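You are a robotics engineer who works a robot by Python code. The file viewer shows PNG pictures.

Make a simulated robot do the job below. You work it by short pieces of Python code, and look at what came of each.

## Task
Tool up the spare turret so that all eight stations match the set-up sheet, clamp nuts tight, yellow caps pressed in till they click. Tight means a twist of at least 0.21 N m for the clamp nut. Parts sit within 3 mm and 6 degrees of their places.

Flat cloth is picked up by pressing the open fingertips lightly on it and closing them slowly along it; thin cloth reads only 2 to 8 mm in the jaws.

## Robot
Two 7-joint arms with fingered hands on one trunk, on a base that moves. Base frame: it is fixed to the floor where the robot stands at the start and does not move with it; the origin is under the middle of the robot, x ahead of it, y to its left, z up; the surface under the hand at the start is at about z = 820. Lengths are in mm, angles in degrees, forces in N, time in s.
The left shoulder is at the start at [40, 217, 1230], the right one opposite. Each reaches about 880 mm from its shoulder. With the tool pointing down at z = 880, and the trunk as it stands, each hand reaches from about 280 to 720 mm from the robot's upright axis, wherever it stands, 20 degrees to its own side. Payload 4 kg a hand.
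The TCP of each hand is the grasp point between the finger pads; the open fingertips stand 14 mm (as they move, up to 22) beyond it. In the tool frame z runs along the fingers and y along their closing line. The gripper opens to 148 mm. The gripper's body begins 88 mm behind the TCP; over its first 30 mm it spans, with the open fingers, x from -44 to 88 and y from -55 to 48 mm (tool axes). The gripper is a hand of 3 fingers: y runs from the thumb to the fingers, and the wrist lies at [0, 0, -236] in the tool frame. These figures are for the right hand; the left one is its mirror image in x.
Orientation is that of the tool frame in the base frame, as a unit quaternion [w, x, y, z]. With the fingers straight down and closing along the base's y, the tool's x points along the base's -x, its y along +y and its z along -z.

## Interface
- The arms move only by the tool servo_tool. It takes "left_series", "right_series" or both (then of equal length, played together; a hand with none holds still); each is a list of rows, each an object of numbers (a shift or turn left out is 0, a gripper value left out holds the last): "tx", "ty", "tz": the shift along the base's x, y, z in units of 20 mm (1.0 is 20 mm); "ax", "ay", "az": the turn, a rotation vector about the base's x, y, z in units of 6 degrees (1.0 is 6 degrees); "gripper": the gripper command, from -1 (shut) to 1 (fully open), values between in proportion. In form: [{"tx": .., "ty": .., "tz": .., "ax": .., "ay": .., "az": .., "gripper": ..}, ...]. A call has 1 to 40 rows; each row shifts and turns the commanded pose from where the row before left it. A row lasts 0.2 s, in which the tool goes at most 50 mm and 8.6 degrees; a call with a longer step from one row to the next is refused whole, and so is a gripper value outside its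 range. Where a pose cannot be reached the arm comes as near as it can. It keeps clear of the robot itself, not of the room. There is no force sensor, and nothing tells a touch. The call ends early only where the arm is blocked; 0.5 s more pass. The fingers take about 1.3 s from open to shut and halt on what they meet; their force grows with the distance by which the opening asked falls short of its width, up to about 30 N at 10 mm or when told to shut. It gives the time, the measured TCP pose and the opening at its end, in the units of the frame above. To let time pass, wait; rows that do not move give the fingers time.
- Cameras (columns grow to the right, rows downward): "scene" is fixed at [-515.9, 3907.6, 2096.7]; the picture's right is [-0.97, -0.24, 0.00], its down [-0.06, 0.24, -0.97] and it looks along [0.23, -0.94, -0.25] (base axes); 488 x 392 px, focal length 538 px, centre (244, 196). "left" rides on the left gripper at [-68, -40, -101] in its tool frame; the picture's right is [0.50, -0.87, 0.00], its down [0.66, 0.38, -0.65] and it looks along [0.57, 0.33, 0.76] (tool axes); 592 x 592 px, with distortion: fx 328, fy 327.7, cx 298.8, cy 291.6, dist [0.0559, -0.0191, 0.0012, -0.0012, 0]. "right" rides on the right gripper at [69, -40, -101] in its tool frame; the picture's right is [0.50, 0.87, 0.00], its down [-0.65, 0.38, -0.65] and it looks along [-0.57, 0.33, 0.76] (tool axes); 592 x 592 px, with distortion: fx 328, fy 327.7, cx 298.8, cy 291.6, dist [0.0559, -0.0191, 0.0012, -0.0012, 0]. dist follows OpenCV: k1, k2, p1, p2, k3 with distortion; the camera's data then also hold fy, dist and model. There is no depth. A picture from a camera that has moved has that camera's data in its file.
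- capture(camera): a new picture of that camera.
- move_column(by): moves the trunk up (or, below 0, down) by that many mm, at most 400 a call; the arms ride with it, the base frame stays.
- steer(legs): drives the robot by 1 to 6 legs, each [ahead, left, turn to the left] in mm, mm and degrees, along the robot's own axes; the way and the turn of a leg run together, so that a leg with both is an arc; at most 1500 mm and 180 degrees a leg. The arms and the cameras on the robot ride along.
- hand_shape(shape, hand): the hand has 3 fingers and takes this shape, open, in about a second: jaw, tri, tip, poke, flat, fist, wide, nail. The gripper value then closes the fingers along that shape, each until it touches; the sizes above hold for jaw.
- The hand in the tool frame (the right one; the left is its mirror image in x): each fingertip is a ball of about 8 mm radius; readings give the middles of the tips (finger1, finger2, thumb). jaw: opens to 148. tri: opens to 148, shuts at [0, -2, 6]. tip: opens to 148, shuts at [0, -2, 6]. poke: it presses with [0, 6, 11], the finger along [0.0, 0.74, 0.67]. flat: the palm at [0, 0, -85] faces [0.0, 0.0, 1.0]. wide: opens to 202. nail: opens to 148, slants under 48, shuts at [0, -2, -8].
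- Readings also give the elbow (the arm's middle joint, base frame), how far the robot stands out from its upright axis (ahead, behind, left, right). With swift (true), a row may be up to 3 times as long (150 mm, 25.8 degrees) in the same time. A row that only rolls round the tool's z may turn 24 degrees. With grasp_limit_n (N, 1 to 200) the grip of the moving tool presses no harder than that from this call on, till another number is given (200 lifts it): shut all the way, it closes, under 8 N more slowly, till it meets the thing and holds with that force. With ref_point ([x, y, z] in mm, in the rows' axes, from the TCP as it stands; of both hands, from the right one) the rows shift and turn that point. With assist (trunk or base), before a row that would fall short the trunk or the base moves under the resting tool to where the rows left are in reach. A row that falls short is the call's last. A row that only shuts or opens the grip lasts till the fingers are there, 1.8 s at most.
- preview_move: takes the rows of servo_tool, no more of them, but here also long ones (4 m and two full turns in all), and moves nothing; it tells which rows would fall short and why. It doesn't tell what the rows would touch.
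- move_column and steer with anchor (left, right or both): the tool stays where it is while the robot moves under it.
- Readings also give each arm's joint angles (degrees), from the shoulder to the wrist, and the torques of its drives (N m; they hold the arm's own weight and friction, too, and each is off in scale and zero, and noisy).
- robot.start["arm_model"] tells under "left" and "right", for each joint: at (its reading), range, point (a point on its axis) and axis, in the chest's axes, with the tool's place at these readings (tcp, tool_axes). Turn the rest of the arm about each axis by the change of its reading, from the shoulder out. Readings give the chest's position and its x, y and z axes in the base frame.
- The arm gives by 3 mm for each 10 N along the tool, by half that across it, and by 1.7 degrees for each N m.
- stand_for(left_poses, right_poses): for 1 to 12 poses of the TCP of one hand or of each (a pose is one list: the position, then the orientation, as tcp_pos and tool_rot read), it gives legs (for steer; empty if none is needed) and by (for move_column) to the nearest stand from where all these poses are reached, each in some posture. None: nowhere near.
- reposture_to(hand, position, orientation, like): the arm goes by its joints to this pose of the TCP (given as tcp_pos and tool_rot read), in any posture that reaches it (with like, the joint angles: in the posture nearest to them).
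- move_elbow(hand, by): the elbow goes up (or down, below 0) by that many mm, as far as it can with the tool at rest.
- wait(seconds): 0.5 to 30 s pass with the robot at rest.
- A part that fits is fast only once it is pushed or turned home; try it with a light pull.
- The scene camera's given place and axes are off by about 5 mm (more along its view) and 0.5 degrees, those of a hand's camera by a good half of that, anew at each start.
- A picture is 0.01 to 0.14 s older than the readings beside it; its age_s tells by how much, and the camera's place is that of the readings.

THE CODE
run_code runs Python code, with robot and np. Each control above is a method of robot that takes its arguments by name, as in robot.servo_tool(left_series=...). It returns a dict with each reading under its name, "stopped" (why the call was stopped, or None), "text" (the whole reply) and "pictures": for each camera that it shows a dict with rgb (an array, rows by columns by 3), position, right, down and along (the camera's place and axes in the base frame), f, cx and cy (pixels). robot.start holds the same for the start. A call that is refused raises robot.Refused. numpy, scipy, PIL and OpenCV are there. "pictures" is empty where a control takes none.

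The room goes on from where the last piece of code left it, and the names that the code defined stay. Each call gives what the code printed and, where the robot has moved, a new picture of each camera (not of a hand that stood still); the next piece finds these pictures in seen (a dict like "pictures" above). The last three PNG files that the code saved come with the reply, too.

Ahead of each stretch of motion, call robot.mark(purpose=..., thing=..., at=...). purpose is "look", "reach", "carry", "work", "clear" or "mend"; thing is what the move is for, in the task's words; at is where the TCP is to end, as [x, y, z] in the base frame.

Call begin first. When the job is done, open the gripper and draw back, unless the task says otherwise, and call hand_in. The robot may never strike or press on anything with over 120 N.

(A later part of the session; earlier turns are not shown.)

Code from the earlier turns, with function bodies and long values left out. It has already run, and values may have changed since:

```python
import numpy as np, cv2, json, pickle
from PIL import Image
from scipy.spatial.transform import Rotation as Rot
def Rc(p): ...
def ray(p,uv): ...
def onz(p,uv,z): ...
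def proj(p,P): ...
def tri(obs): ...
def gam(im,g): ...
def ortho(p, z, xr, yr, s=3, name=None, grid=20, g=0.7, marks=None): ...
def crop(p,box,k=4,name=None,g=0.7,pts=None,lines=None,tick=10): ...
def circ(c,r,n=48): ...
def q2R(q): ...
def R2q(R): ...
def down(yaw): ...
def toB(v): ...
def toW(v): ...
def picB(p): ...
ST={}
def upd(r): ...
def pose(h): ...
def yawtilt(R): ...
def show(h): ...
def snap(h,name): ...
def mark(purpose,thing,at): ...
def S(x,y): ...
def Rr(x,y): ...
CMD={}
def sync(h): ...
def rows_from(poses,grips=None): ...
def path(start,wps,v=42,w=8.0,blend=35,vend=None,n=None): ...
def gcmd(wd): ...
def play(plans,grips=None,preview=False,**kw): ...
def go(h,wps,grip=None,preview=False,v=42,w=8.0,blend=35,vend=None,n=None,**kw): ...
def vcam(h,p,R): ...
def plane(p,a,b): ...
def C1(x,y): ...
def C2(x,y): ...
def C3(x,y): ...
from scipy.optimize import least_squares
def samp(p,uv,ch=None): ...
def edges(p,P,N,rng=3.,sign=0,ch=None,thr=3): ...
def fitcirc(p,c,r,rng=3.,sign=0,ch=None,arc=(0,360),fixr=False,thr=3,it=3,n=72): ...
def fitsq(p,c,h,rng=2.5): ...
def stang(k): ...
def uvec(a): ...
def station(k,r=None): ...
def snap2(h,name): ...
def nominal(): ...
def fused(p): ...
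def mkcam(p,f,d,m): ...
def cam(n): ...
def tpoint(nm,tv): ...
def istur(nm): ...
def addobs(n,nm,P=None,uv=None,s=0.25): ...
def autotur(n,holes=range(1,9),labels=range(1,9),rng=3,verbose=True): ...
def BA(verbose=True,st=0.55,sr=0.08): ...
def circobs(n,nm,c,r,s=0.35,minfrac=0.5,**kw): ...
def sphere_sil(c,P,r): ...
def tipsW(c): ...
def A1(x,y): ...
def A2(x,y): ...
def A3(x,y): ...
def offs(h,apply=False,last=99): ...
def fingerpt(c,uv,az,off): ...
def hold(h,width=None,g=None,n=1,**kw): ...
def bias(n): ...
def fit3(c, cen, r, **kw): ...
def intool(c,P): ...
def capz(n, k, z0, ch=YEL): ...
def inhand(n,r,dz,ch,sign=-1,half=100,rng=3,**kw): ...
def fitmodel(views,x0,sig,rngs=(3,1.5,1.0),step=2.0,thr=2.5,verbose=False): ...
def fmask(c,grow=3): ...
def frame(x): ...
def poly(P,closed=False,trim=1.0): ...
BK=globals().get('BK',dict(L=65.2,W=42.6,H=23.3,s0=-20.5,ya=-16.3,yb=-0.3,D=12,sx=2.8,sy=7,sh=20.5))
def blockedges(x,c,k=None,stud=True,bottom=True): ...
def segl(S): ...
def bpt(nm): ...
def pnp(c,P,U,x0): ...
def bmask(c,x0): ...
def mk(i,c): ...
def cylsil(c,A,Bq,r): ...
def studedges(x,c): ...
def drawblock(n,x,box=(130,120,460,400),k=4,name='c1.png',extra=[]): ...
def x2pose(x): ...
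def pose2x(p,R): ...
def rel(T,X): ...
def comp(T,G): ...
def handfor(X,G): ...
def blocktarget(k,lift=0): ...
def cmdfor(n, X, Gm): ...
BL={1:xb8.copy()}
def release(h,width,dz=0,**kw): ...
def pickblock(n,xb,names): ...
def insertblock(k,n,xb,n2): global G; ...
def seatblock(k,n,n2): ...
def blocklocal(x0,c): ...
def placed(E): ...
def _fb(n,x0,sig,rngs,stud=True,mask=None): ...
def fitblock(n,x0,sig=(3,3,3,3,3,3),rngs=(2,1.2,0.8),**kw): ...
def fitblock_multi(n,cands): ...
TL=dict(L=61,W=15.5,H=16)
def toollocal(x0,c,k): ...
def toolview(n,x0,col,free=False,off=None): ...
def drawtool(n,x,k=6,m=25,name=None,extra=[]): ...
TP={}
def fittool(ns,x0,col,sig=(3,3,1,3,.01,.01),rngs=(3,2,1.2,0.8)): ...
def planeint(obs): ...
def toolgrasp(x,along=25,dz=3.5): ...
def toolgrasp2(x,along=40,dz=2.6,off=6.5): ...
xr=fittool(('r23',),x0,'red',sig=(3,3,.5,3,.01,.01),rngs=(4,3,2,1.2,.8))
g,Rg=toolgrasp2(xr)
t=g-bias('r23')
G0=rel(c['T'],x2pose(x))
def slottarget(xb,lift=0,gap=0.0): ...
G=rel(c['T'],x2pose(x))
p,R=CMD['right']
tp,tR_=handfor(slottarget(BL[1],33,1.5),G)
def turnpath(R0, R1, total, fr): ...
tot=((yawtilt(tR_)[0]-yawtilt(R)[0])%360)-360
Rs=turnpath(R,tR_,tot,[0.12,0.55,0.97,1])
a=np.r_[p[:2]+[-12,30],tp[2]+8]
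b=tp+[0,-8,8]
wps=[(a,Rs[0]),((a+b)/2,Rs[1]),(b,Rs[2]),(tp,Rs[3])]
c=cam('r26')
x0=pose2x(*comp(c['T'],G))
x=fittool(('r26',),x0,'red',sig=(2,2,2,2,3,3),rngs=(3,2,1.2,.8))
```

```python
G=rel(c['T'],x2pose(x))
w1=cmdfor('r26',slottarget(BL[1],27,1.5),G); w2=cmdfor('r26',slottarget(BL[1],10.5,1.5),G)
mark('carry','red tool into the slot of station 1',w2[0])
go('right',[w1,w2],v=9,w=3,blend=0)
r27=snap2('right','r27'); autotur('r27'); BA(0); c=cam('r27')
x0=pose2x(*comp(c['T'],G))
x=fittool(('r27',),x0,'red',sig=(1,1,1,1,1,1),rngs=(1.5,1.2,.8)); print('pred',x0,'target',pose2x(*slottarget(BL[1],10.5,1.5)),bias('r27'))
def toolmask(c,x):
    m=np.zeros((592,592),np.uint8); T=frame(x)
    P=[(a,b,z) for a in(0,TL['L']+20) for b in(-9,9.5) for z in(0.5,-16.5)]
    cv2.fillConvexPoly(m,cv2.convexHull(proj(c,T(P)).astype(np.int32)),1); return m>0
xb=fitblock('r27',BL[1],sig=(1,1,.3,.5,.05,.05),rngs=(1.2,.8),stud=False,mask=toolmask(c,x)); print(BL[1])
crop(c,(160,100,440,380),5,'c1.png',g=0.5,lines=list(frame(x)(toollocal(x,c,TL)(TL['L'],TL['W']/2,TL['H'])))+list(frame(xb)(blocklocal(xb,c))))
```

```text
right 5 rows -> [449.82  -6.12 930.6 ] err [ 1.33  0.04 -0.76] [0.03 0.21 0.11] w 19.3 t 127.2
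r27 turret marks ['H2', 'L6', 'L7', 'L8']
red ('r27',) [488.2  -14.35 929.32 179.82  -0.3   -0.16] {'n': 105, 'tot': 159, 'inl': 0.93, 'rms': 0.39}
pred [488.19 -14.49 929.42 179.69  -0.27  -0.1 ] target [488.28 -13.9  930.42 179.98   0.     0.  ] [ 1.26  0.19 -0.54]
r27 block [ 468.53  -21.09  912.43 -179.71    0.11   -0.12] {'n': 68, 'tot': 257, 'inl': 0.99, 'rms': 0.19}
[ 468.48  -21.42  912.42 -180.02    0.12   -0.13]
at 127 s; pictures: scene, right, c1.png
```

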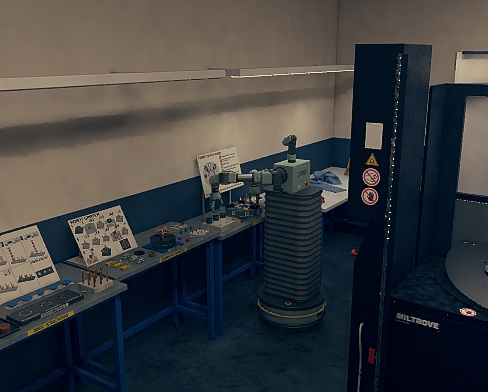

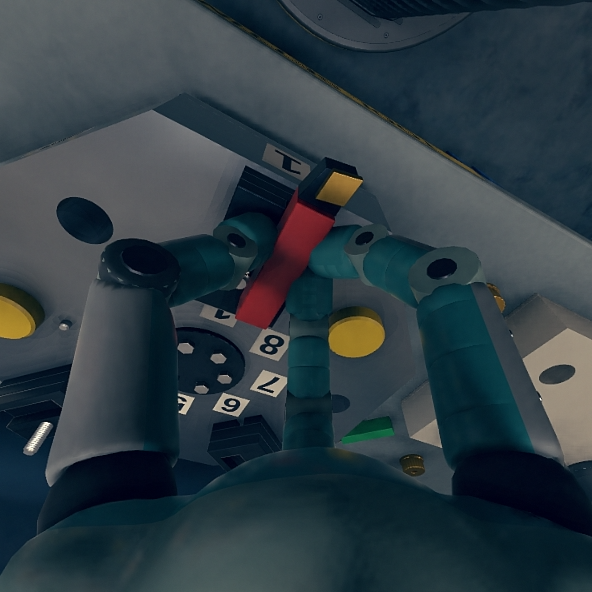

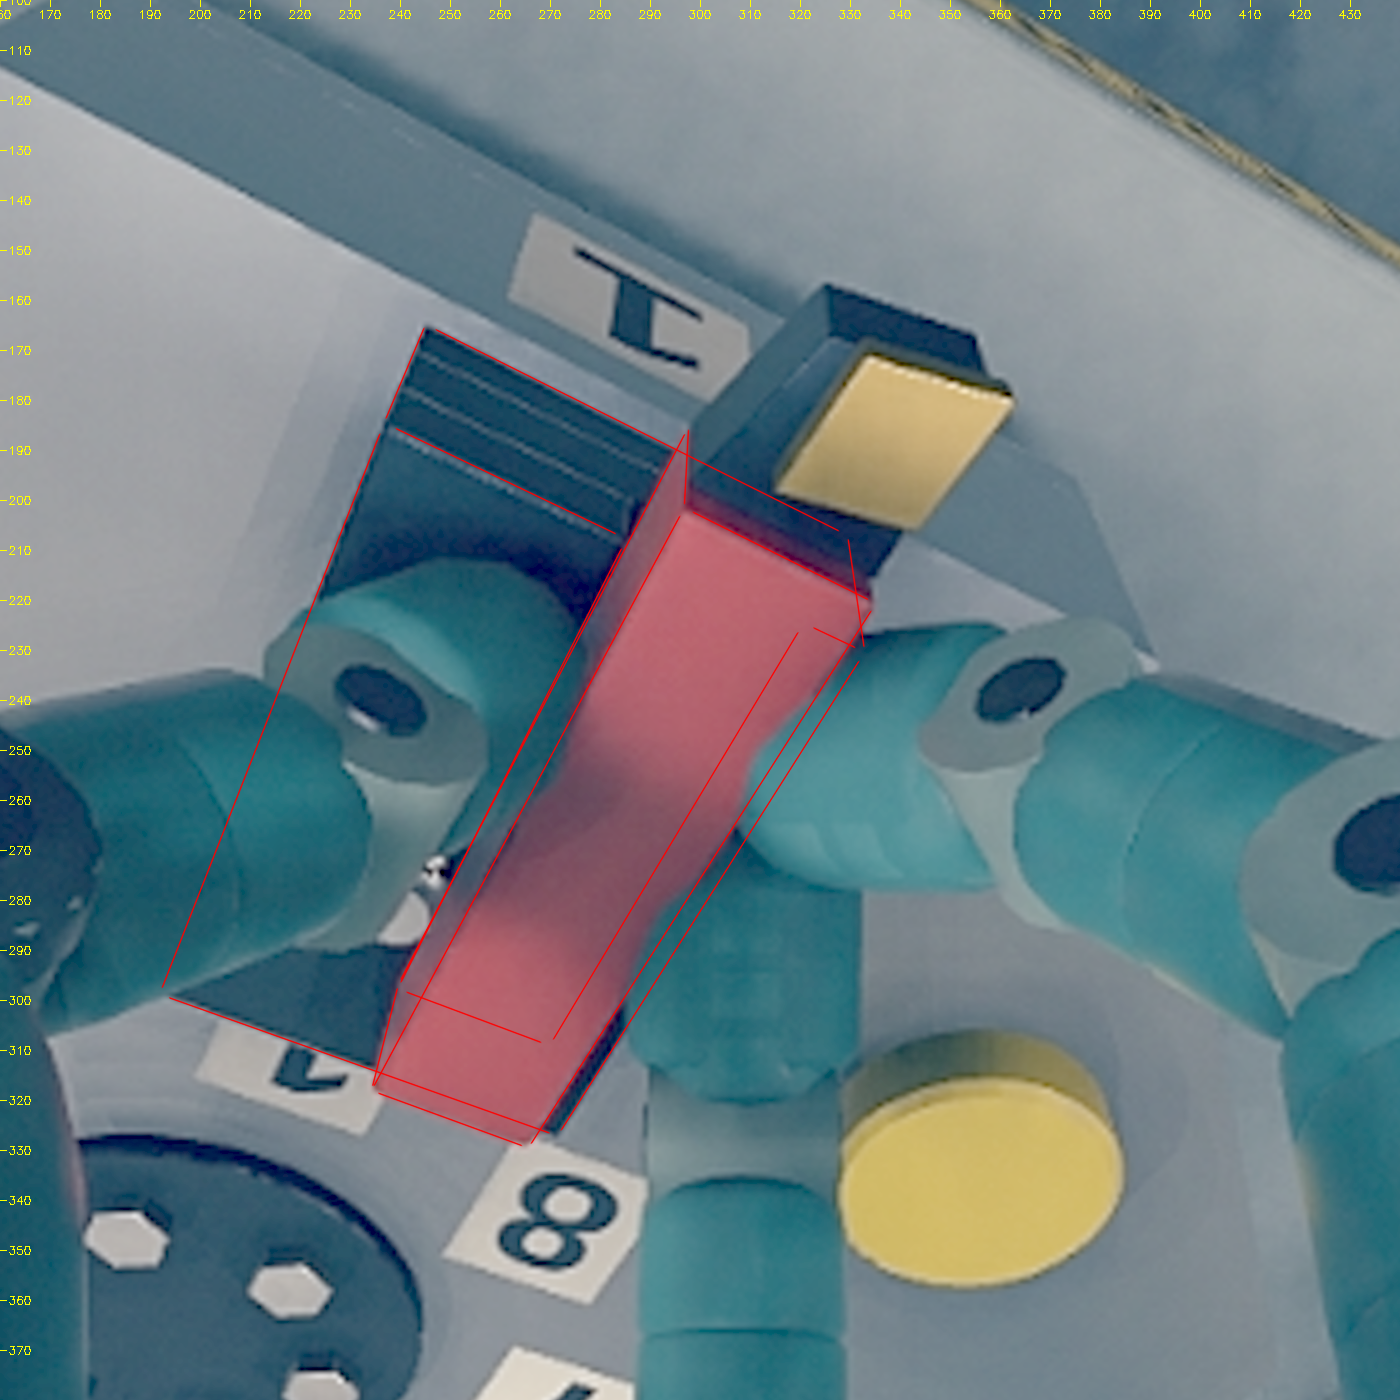

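```python
G=rel(c['T'],x2pose(x)); xb1=np.r_[xb[:3],180.2,0,0]; xb1[1]=-21.15
w1=cmdfor('r27',slottarget(xb1,9.2,1.3),G); w2=cmdfor('r27',slottarget(xb1,3.8,1.3),G)
go('right',[w1,w2],v=3,w=3,blend=0,vend=0.7)
r28=snap2('right','r28'); autotur('r28'); BA(0); c=cam('r28')
x0=pose2x(*comp(c['T'],G))
x=fittool(('r28',),x0,'red',sig=(1,1,1,1,1,1),rngs=(1.5,1.2,.8)); print('pred',x0,'target',pose2x(*slottarget(xb1,3.8,1.3)),bias('r28'),c['tips'].tolist())
xb=fitblock('r28',xb1,sig=(1,1,.3,.5,.05,.05),rngs=(1.2,.8),stud=False,mask=toolmask(c,x))
crop(c,(160,100,440,380),5,'c1.png',g=0.5,lines=list(frame(x)(toollocal(x,c,TL)(TL['L'],TL['W']/2,TL['H']))))
```

```text
right 4 rows -> [451.06  -5.14 927.4 ] err [2.31 0.48 1.78] [-0.23  0.29  0.21] w 19.1 t 128.0
r28 turret marks ['H2', 'L6', 'L7', 'L8']
red ('r28',) [ 488.9   -13.5   926.77 -179.61    0.23    0.05] {'n': 106, 'tot': 159, 'inl': 0.92, 'rms': 0.38}
pred [ 488.94  -13.54  926.64 -179.7     0.19    0.02] target [ 488.5   -13.56  923.73 -179.8     0.      0.  ] [1.68 0.14 2.31] [[7.7, 4.9, 3.2], [-4.0, 5.1, 4.4], [0.1, -20.8, 5.7]]
r28 block [468.55 -21.06 912.31 180.37  -0.01  -0.01] {'n': 72, 'tot': 257, 'inl': 0.99, 'rms': 0.18}
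at 128 s; pictures: scene, c1.png
```

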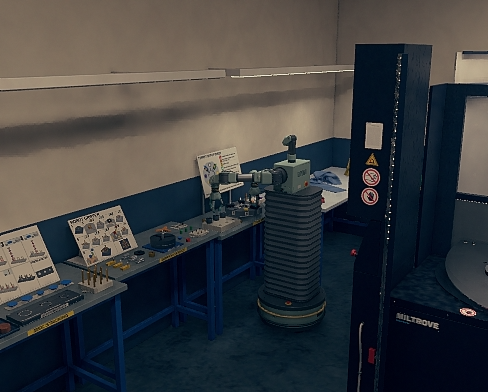

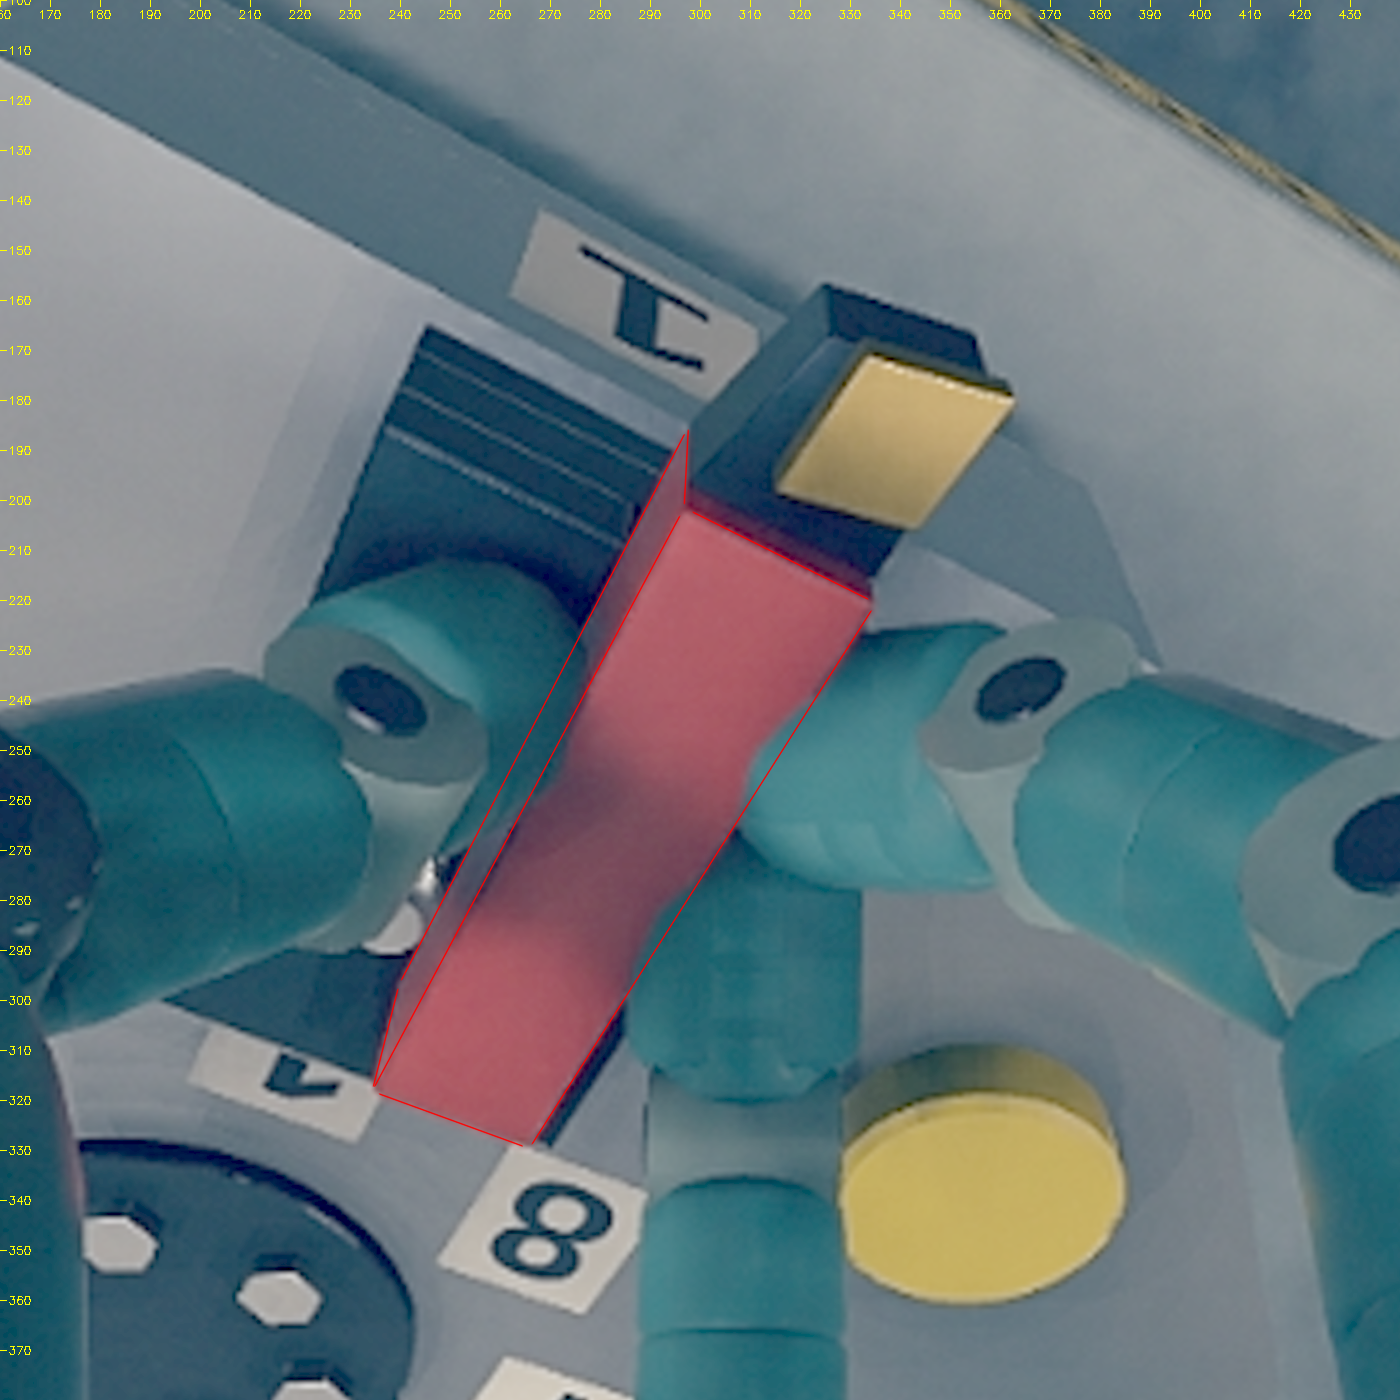

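```python
p,R=CMD['right']
mark('clear','red tool in station 1',p+[0,0,3])
play({'right':[(p,R),(p+[0.4,0,2.6],R)]})
hold('right',38,grasp_limit_n=200)
r29=snap2('right','r29'); autotur('r29'); BA(0); c=cam('r29')
x0=pose2x(*slottarget(xb1,0,1))
x=fittool(('r29',),x0,'red',sig=(2,1,2,1,1,1),rngs=(3,2,1.2,.8)); print('target',pose2x(*slottarget(xb1,0,0)))
crop(c,(160,100,440,380),5,'c1.png',g=0.5,lines=list(frame(x)(toollocal(x,c,TL)(TL['L'],TL['W']/2,TL['H']))))
```

```text
right 1 rows -> [451.03  -5.04 927.4 ] err [ 1.88  0.57 -0.82] [-0.21  0.17  0.21] w 19.2 t 128.5
right grip -> 38.6 [[22.1, 13.0, 5.1], [-23.9, 13.4, 4.3], [-0.1, -27.1, 6.2]] None t 129.8
r29 turret marks ['H2', 'L6', 'L7']
red ('r29',) [ 488.45  -13.69  920.24 -179.81   -0.28    0.64] {'n': 127, 'tot': 159, 'inl': 0.87, 'rms': 0.5}
target [ 489.8   -13.55  919.93 -179.8     0.      0.  ]
at 130 s; pictures: scene, right, c1.png
```

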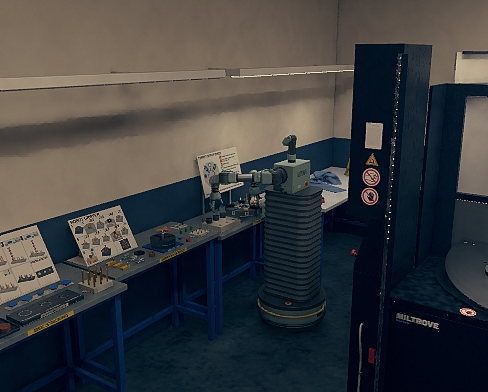

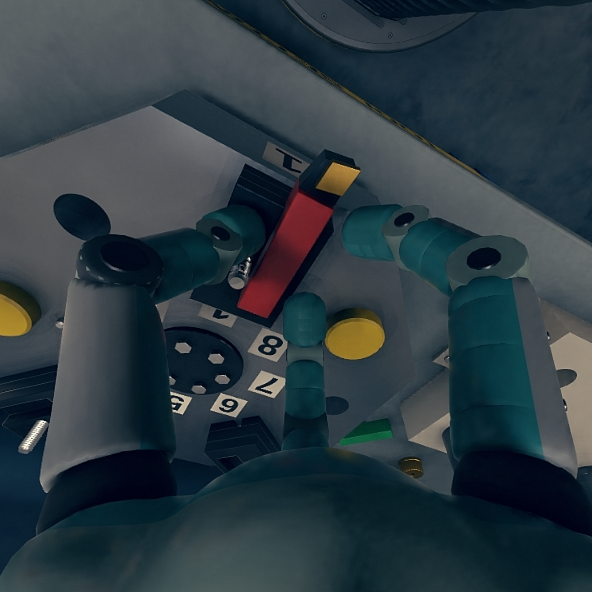

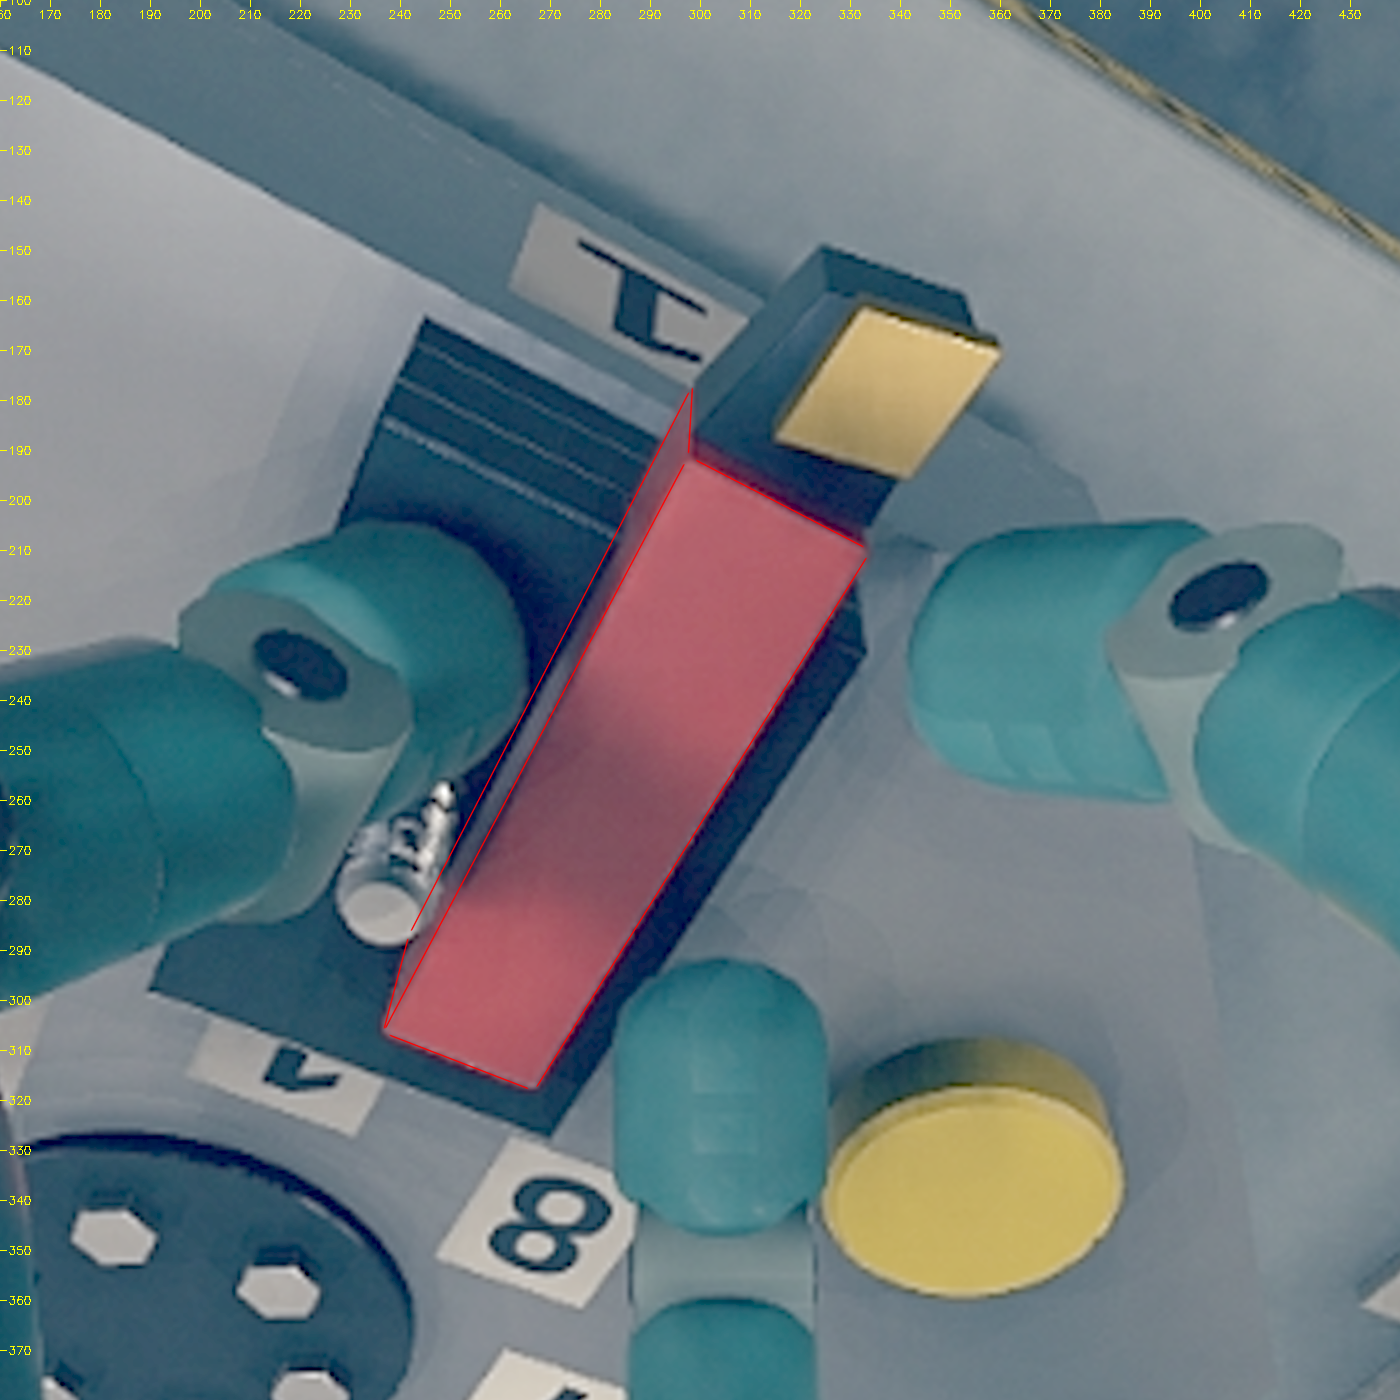

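```python
p,R=CMD['right']
mark('work','red tool: slide against the stop',p+[3,0,0])
hold('right',g=-1,grasp_limit_n=6)
play({'right':[(p,R),(p+[1.3,0,-0.2],R),(p+[2.8,0,-0.2],R)]})
hold('right',38,grasp_limit_n=200)
r30=snap2('right','r30'); autotur('r30'); BA(0); c=cam('r30')
x=fittool(('r30',),x,'red',sig=(2,1,.3,1,.3,.3),rngs=(3,2,1.2,.8)); print('target',pose2x(*slottarget(xb1,0,0)))
xb=fitblock('r30',xb1,sig=(1,1,.3,.5,.05,.05),rngs=(1.2,.8),stud=True,mask=toolmask(c,x))
print('tool in block frame',x2pose(xb)[1].inv().apply(x[:3]-xb[:3]))
crop(c,(160,100,440,380),5,'c1.png',g=0.5,lines=list(frame(x)(toollocal(x,c,TL)(TL['L'],TL['W']/2,TL['H']))))
```

```text
right grip -> 20.7 [[14.5, 7.8, 6.9], [-14.1, 11.3, 6.7], [-0.3, -24.1, 5.8]] None t 131.0
right 2 rows -> [453.14  -4.7  928.3 ] err [1.19 0.92 0.28] [-0.21  0.18  0.33] w 18.4 t 132.1
right grip -> 38.9 [[23.7, 13.8, 6.0], [-24.7, 14.7, 5.6], [-0.6, -26.8, 5.7]] None t 133.5
r30 turret marks ['H2', 'L6', 'L7']
red ('r30',) [ 489.19  -13.63  920.15 -179.86   -0.37    0.64] {'n': 137, 'tot': 159, 'inl': 0.86, 'rms': 0.5}
target [ 489.8   -13.55  919.93 -179.8     0.      0.  ]
r30 block [468.4  -21.62 912.37 180.36  -0.01  -0.03] {'n': 149, 'tot': 297, 'inl': 0.92, 'rms': 0.33}
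tool in block frame [-20.83  -7.86   7.79]
at 134 s; pictures: scene, c1.png
```

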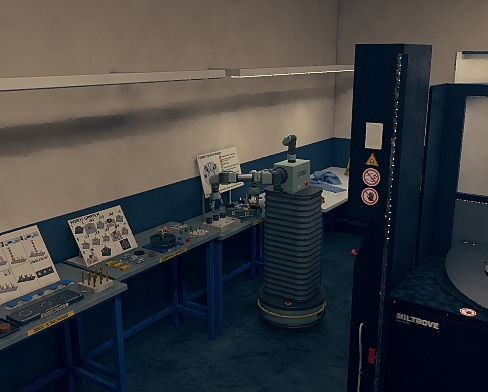

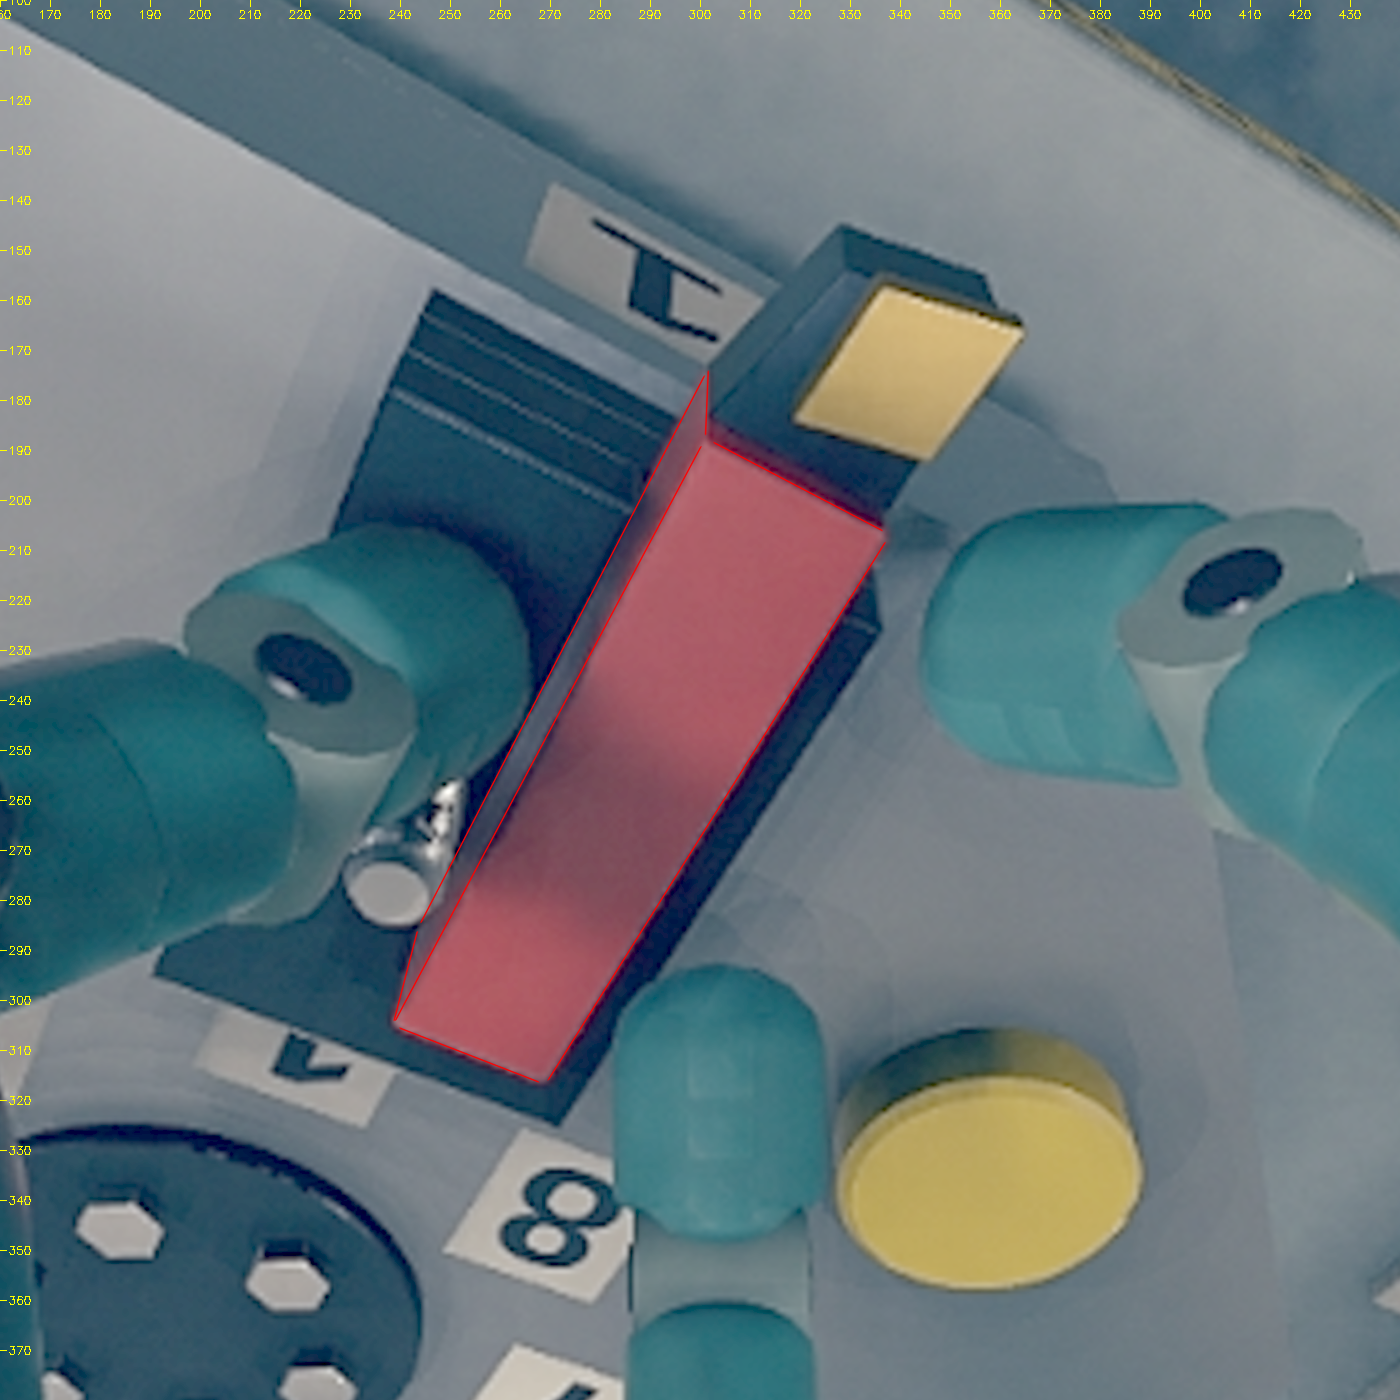

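```python
BL[1]=np.r_[468.45,-21.4,912.4,180.25,0,0]; TOOLP={1:x.copy()}
p,R=CMD['right']
g,Rg=toolgrasp2(np.r_[TP['blue'][:2],833.9,TP['blue'][3:]]); tR=g+[0,0,34]; print(g,yawtilt(Rg))
tot=(yawtilt(Rg)[0]-yawtilt(R)[0])%360; Rs=turnpath(R,Rg,tot,[0.0,0.5,0.93,1]); print(tot)
a0=np.r_[p[:2],968]; b0=np.r_[tR[:2]+[0,25],935]
a=path(CMD['right'],[(a0,Rs[0]),((a0+b0)/2+[0,0,12],Rs[1]),(b0,Rs[2]),(tR,Rs[3])],w=8.4,blend=20)
pl_,Rl_=CMD['left']; tL=np.array([587.8,250.7,938.])
b=path(CMD['left'],[(np.r_[pl_[:2]+[-12,4],945],None),(tL+[0,0,6],down(10)),(tL,None)],v=30,blend=20)
b=[b[0]]*(len(a)-len(b))+b
play({'right':a,'left':b},preview=True)
```

```text
[ 456.59 -493.61  836.5 ] (-124.8, array([0., 0.]))
237.9
31 rows; every row is in reach
left fingertips at the last pose, as now bent (base frame): [[669.0, 46.0, 933.0], [616.0, 55.0, 934.0], [635.0, 5.0, 933.0]]
right fingertips at the last pose, as now bent (base frame): [[289.0, -617.0, 864.0], [250.0, -645.0, 864.0], [246.0, -598.0, 865.0]]
at 134 s; pictures: scene
```

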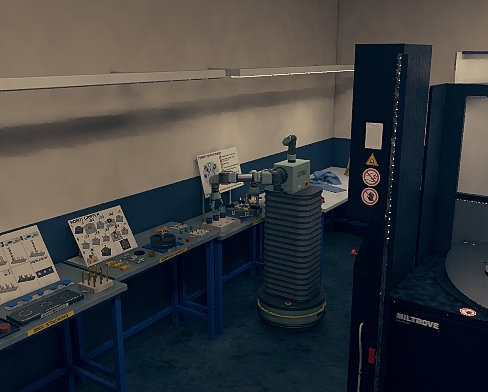

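```python
mark('reach','blue tool (right hand); round block for station 7 (left hand)',tR)
play({'right':a,'left':b},grips={'left':[None]*(len(b)-6)+[gcmd(64)]*6})
r31=snap2('right','r31'); l22=snap2('left','l22'); show('right'); show('left')
xbl=fittool(('r31',),np.r_[TP['blue'][:2],833.9,TP['blue'][3:]],'blue',sig=(3,3,.5,3,.01,.01),rngs=(4,3,2,1.2,.8)); print(bias('r31'),bias('l22'))
c=cam('l22'); f=fit3(c,(587.8,250.7,896),13.77,sign=1,rng=2.5); print(f); f2=fit3(c,(587.8,250.7,896),23.9,rng=2); print(f2)
Image.fromarray(np.hstack([cv2.resize(drawtool('r31',xbl,m=40),(720,720)),crop(c,(200,120,400,320),3.6,lines=[circ(f['c'],f['r']),circ(f['c'],23.9),circ(f['c']-[0,0,34.5],23.9)])])).save('c1.png')
```

```text
right 31 rows -> [ 458.14 -492.4   871.2 ] err [1.55 1.21 0.7 ] [0.09 0.07 0.03] w 38.7 t 141.0
left 31 rows -> [589.41 252.73 939.1 ] err [1.61 2.03 1.1 ] [ 0.19  0.17 -0.1 ] w 64.3 t 141.0
right pos [ 458.14 -492.4   871.2 ] yaw,tilt (-124.7, array([-0.1,  0.1])) w 38.7 J [100.3, 82.6, -125.3, 112.4, -121.1, 78.2, -136.0] stop None t 141.0
left pos [589.41 252.73 939.1 ] yaw,tilt (9.9, array([-0.2,  0.2])) w 64.3 J [90.8, 50.5, -100.8, 105.0, -121.3, 96.0, -54.7] stop None t 141.0
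blue ('r31',) [ 428.78 -522.8   833.66   54.7    -0.      0.  ] {'n': 126, 'tot': 159, 'inl': 0.9, 'rms': 0.46}
[1.1  0.07 0.42] [1.25 1.7  1.11]
{'c': array([587.75, 250.47, 896.  ]), 'r': 13.65619824061543, 'rms': 0.09965942021732009, 'frac': 0.8611111111111112, 'c3': array([587.14, 250.69, 894.83])}
{'c': array([587.68, 250.49, 896.  ]), 'r': 23.63005064908501, 'rms': 0.21667859219369576, 'frac': 0.875, 'c3': array([586.85, 250.79, 894.4 ])}
at 141 s; pictures: scene, right, left, c1.png
```

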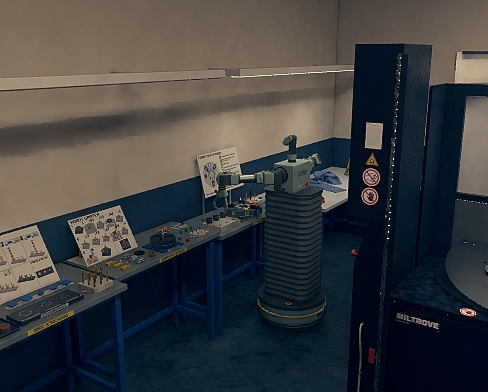

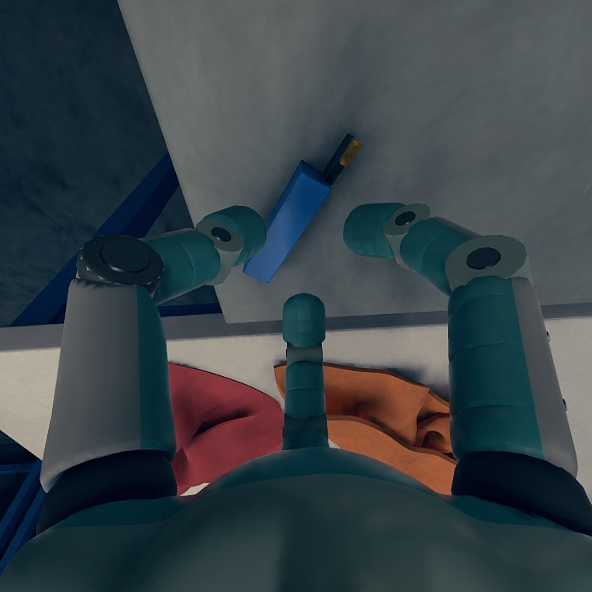

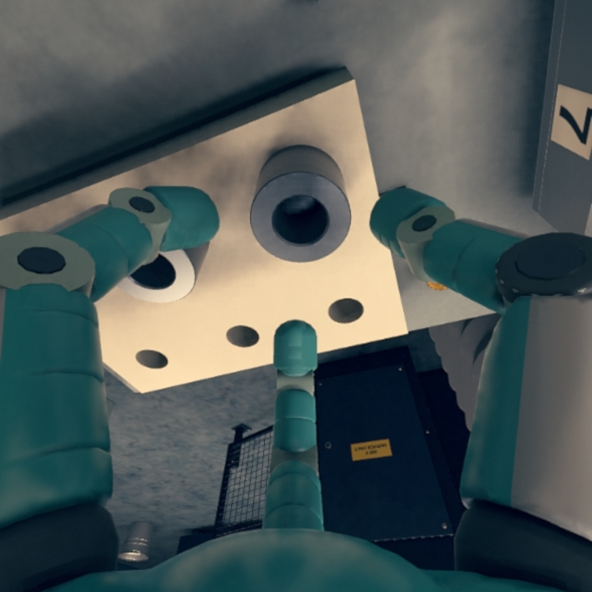

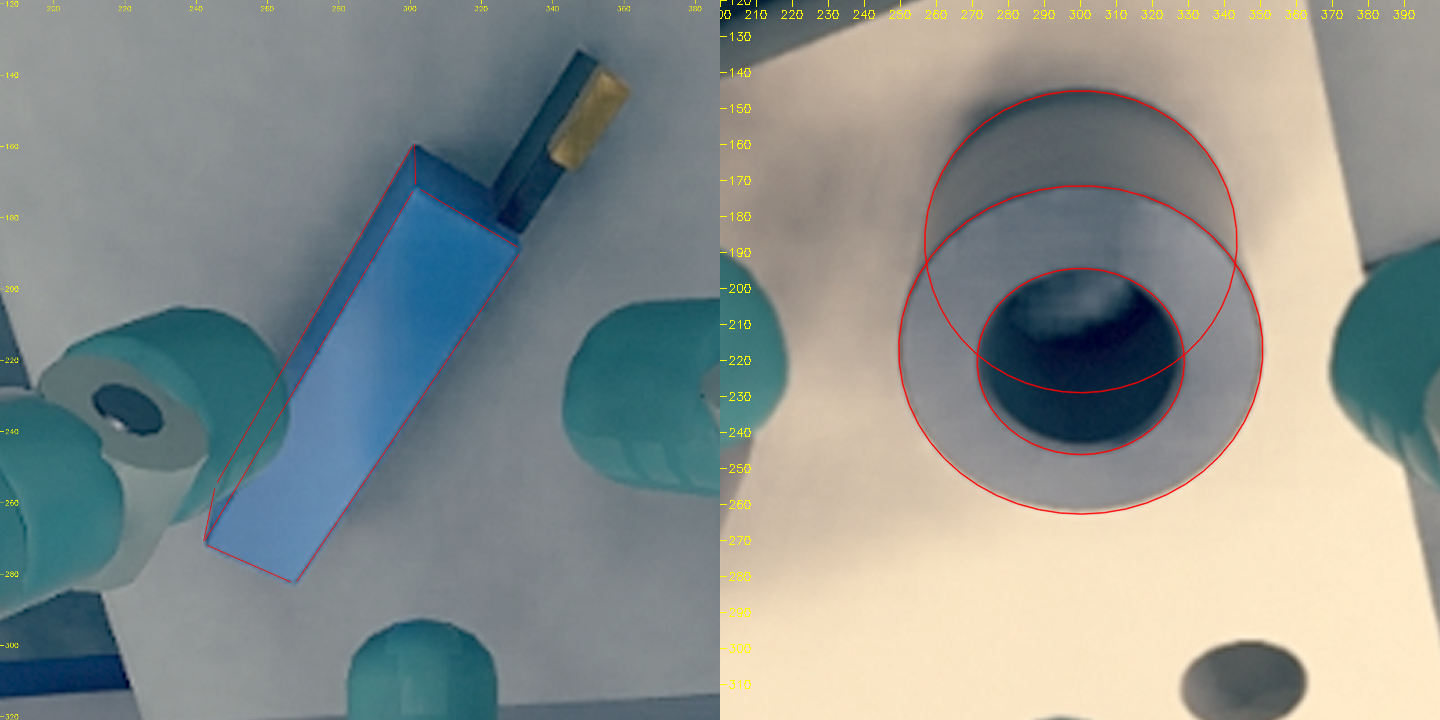

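```python
def arcsegs(T,r,z,a0,a1,step=12):
    m=max(2,int(abs(a1-a0)/step)); a=np.radians(np.linspace(a0,a1,m+1)); k=1/np.cos(np.radians(abs(a1-a0)/m)/2)**(2/3)
    P=T(np.c_[k*r*np.cos(a),k*r*np.sin(a),np.full(len(a),z)]); return list(zip(P[:-1],P[1:]))
RB=dict(R=23.75,H=34.3,ri=13.7)
def roundedges(x,c,az,k=None):
    k=k or RB; T=frame([x[0],x[1],x[2],0,x[3],x[4]])
    E=arcsegs(T,k['R'],0,az+60,az+300)+arcsegs(T,k['ri'],0,0,360)+arcsegs(T,k['R'],-k['H'],az-60,az+60)
    return E+cylsil(c,T((0,0,-2)),T((0,0,-k['H']+1)),k['R'])
def fitround(n,x0,sig=(3,3,3,3,3),rngs=(3,2,1.2,.8),draw=None):
    c=bmask(cam(n),None); d=c['position']-x0[:3]; az=np.degrees(np.arctan2(d[1],d[0]))
    x,info=fitmodel([(c,lambda x:roundedges(x,c,az))],x0,sig,rngs=rngs,step=1.5)
    print(n,'round',x,{k:v for k,v in info.items() if k!='sd'})
    if draw: crop(c,(190,130,410,350),5,draw,g=0.6,lines=segl(roundedges(x,c,az)))
    return x
def r2pose(x): return x2pose([x[0],x[1],x[2],0,x[3],x[4]])
def pose2r(P,R):
    z=R.apply([0,0,1]); return np.r_[P,np.degrees(-np.arcsin(z[1])),np.degrees(np.arcsin(z[0]))]
def upright(T,G,P,yaw=None):
    # hand pose that stands the held round part (pose G in the tool) upright with its origin at P
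    R=T[1] if yaw is None else down(yaw)
    z=(R*G[1]).apply([0,0,1]); ax=np.cross(z,[0,0,1.]); R=Rot.from_rotvec(ax/max(np.linalg.norm(ax),1e-9)*np.arcsin(np.linalg.norm(ax)))*R
    return np.array(P)-R.apply(G[0]),R
def debias(n,T):
    c=cam(n); dR=c['T'][1]*c['cmd'][1].inv(); return T[0]-(c['T'][0]-c['cmd'][0]),dR.inv()*T[1]
xr0=fitround('l22',np.array([587.7,250.5,895.7,0,0]))
def pickround(n,xr0,n1,n2,thing):
    t=np.r_[xr0[:2],xr0[2]-5.5]-bias(n)
    mark('reach',thing,t)
    go('left',[(t+[0,0,28],None),(t,None)],v=18,blend=8)
    hold('left',g=-1,grasp_limit_n=24)
    snap2('left',n1); x=fitround(n1,xr0); c=cam(n1); G0=rel(c['T'],r2pose(x))
    mark('carry',thing,t+[0,0,50])
    go('left',[(t+[0,0,50],None)],v=14,vend=0.7)
    snap2('left',n2); c=cam(n2); x=fitround(n2,pose2r(*comp(c['T'],G0)),draw='c1.png'); print(intool(c,x[:3]),c['tips'].tolist())
    return rel(c['T'],r2pose(x))
G=pickround('l22',xr0,'l23','l24','round block for station 7')
```

```text
l22 round [588.17 250.34 896.74  -0.24  -0.85] {'n': 159, 'tot': 160, 'inl': 0.97, 'rms': 0.3}
left 5 rows -> [588.5  252.29 892.2 ] err [1.59 3.65 2.07] [-0.14  0.08  0.48] w 64.4 t 142.3
left grip -> 43.1 [[-25.1, 14.3, 5.4], [25.3, 13.5, 4.8], [0.4, -29.6, 5.2]] None t 143.9
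l23 round [587.77 250.08 896.39  -0.25  -1.36] {'n': 121, 'tot': 160, 'inl': 0.88, 'rms': 0.46}
left 5 rows -> [588.31 251.06 940.3 ] err [1.4  2.41 0.17] [-0.28  0.16  0.48] w 43.2 t 146.1
l24 round [587.78 250.27 945.39  -0.4   -0.89] {'n': 114, 'tot': 160, 'inl': 0.96, 'rms': 0.31}
[-0.11 -0.01 -5.04] [[-25.5, 14.6, 5.4], [25.3, 13.5, 4.8], [-0.2, -27.6, 5.8]]
at 146 s; pictures: scene, left, c1.png
```

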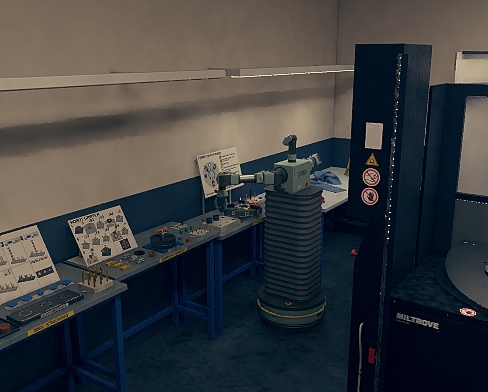

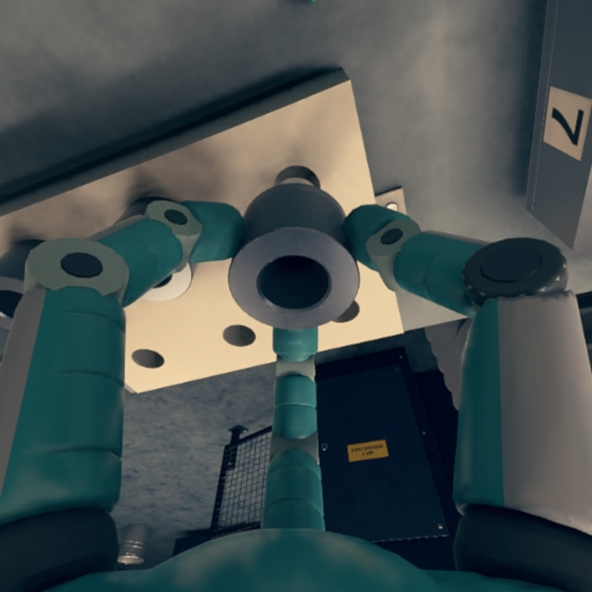

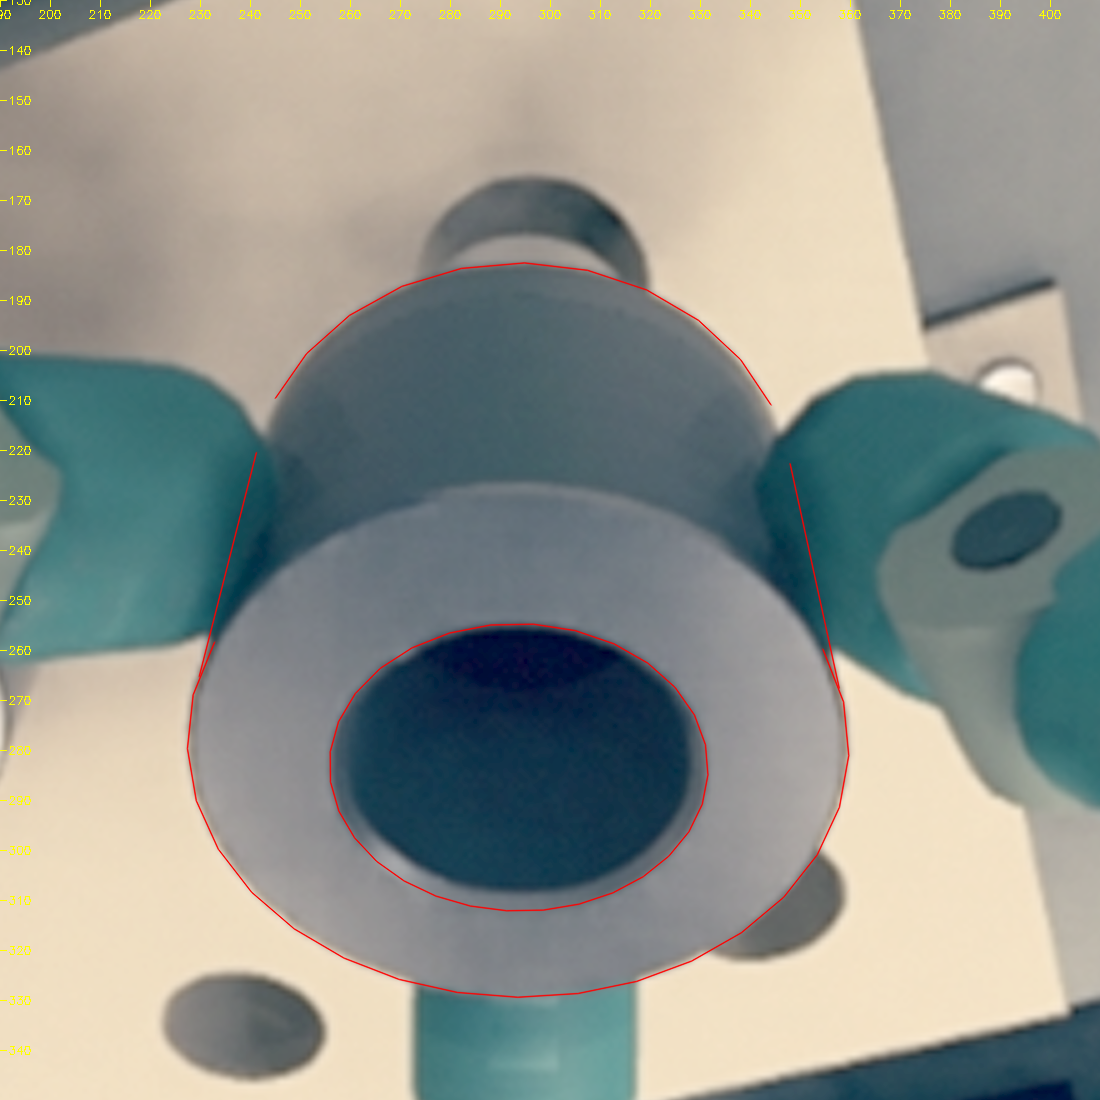

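```python
V=[]
for i,n in enumerate(('l22','l23')):
    c=bmask(cam(n),None); d=c['position']-xr0[:3]; az=np.degrees(np.arctan2(d[1],d[0]))
    V.append((c,(lambda c,az,i:lambda x:roundedges(np.r_[x[3+3*i:6+3*i],0,0],c,az,dict(R=x[0],H=x[1],ri=x[2])))(c,az,i)))
x,info=fitmodel(V,[23.75,34.5,13.7,587.7,250.4,895.7,587.7,250.4,895.7],[.15,2,.3,1,1,.4,1,1,.4],rngs=(1.5,1,.8),step=1.5); print(x,info['rms'])
RB.update(R=x[0],H=x[1],ri=x[2])
c=cam('l24'); x=fitround('l24',np.r_[587.8,250.3,945,0,0]); G=rel(c['T'],r2pose(x))
u=uvec(-20); s=least_squares(lambda L:proj(c,x[:3]+u*12-[0,0,L[0]])[1]-177.0,[60]); print('top to shank end',s.x)
tp,tR_=upright(c['T'],G,station(7)+[0,0,RB['H']+42],yaw=40); tp=tp-[0.8,1.0,0.5]
p=CMD['left'][0]
mark('carry','round block to station 7',tp)
go('left',[(np.r_[p[:2]+[0,-18],tp[2]+10],None),(tp+[0,18,8],tR_),(tp,None)],v=36,blend=20)
l25=snap2('left','l25'); autotur('l25'); BA(0); c=cam('l25')
x=fitround('l25',pose2r(*comp(c['T'],G)),draw='c1.png'); print(station(7),bias('l25'))
```

```text
[ 23.83  36.15  13.7  587.84 250.48 895.97 587.22 250.22 895.5 ] 0.39
l24 round [587.17 250.49 944.61  -0.05  -0.01] {'n': 111, 'tot': 161, 'inl': 0.92, 'rms': 0.48}
top to shank end [71.51]
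left 8 rows -> [578.2   87.32 961.8 ] err [ 0.63  0.51 -0.12] [0.15 0.07 0.28] w 42.6 t 148.2
l25 turret marks []
l25 round [577.9   87.91 966.65  -0.37  -0.08] {'n': 120, 'tot': 164, 'inl': 0.89, 'rms': 0.44}
[577.83  87.78 888.53] [1.09 0.56 0.61]
at 148 s; pictures: scene, left, c1.png
```

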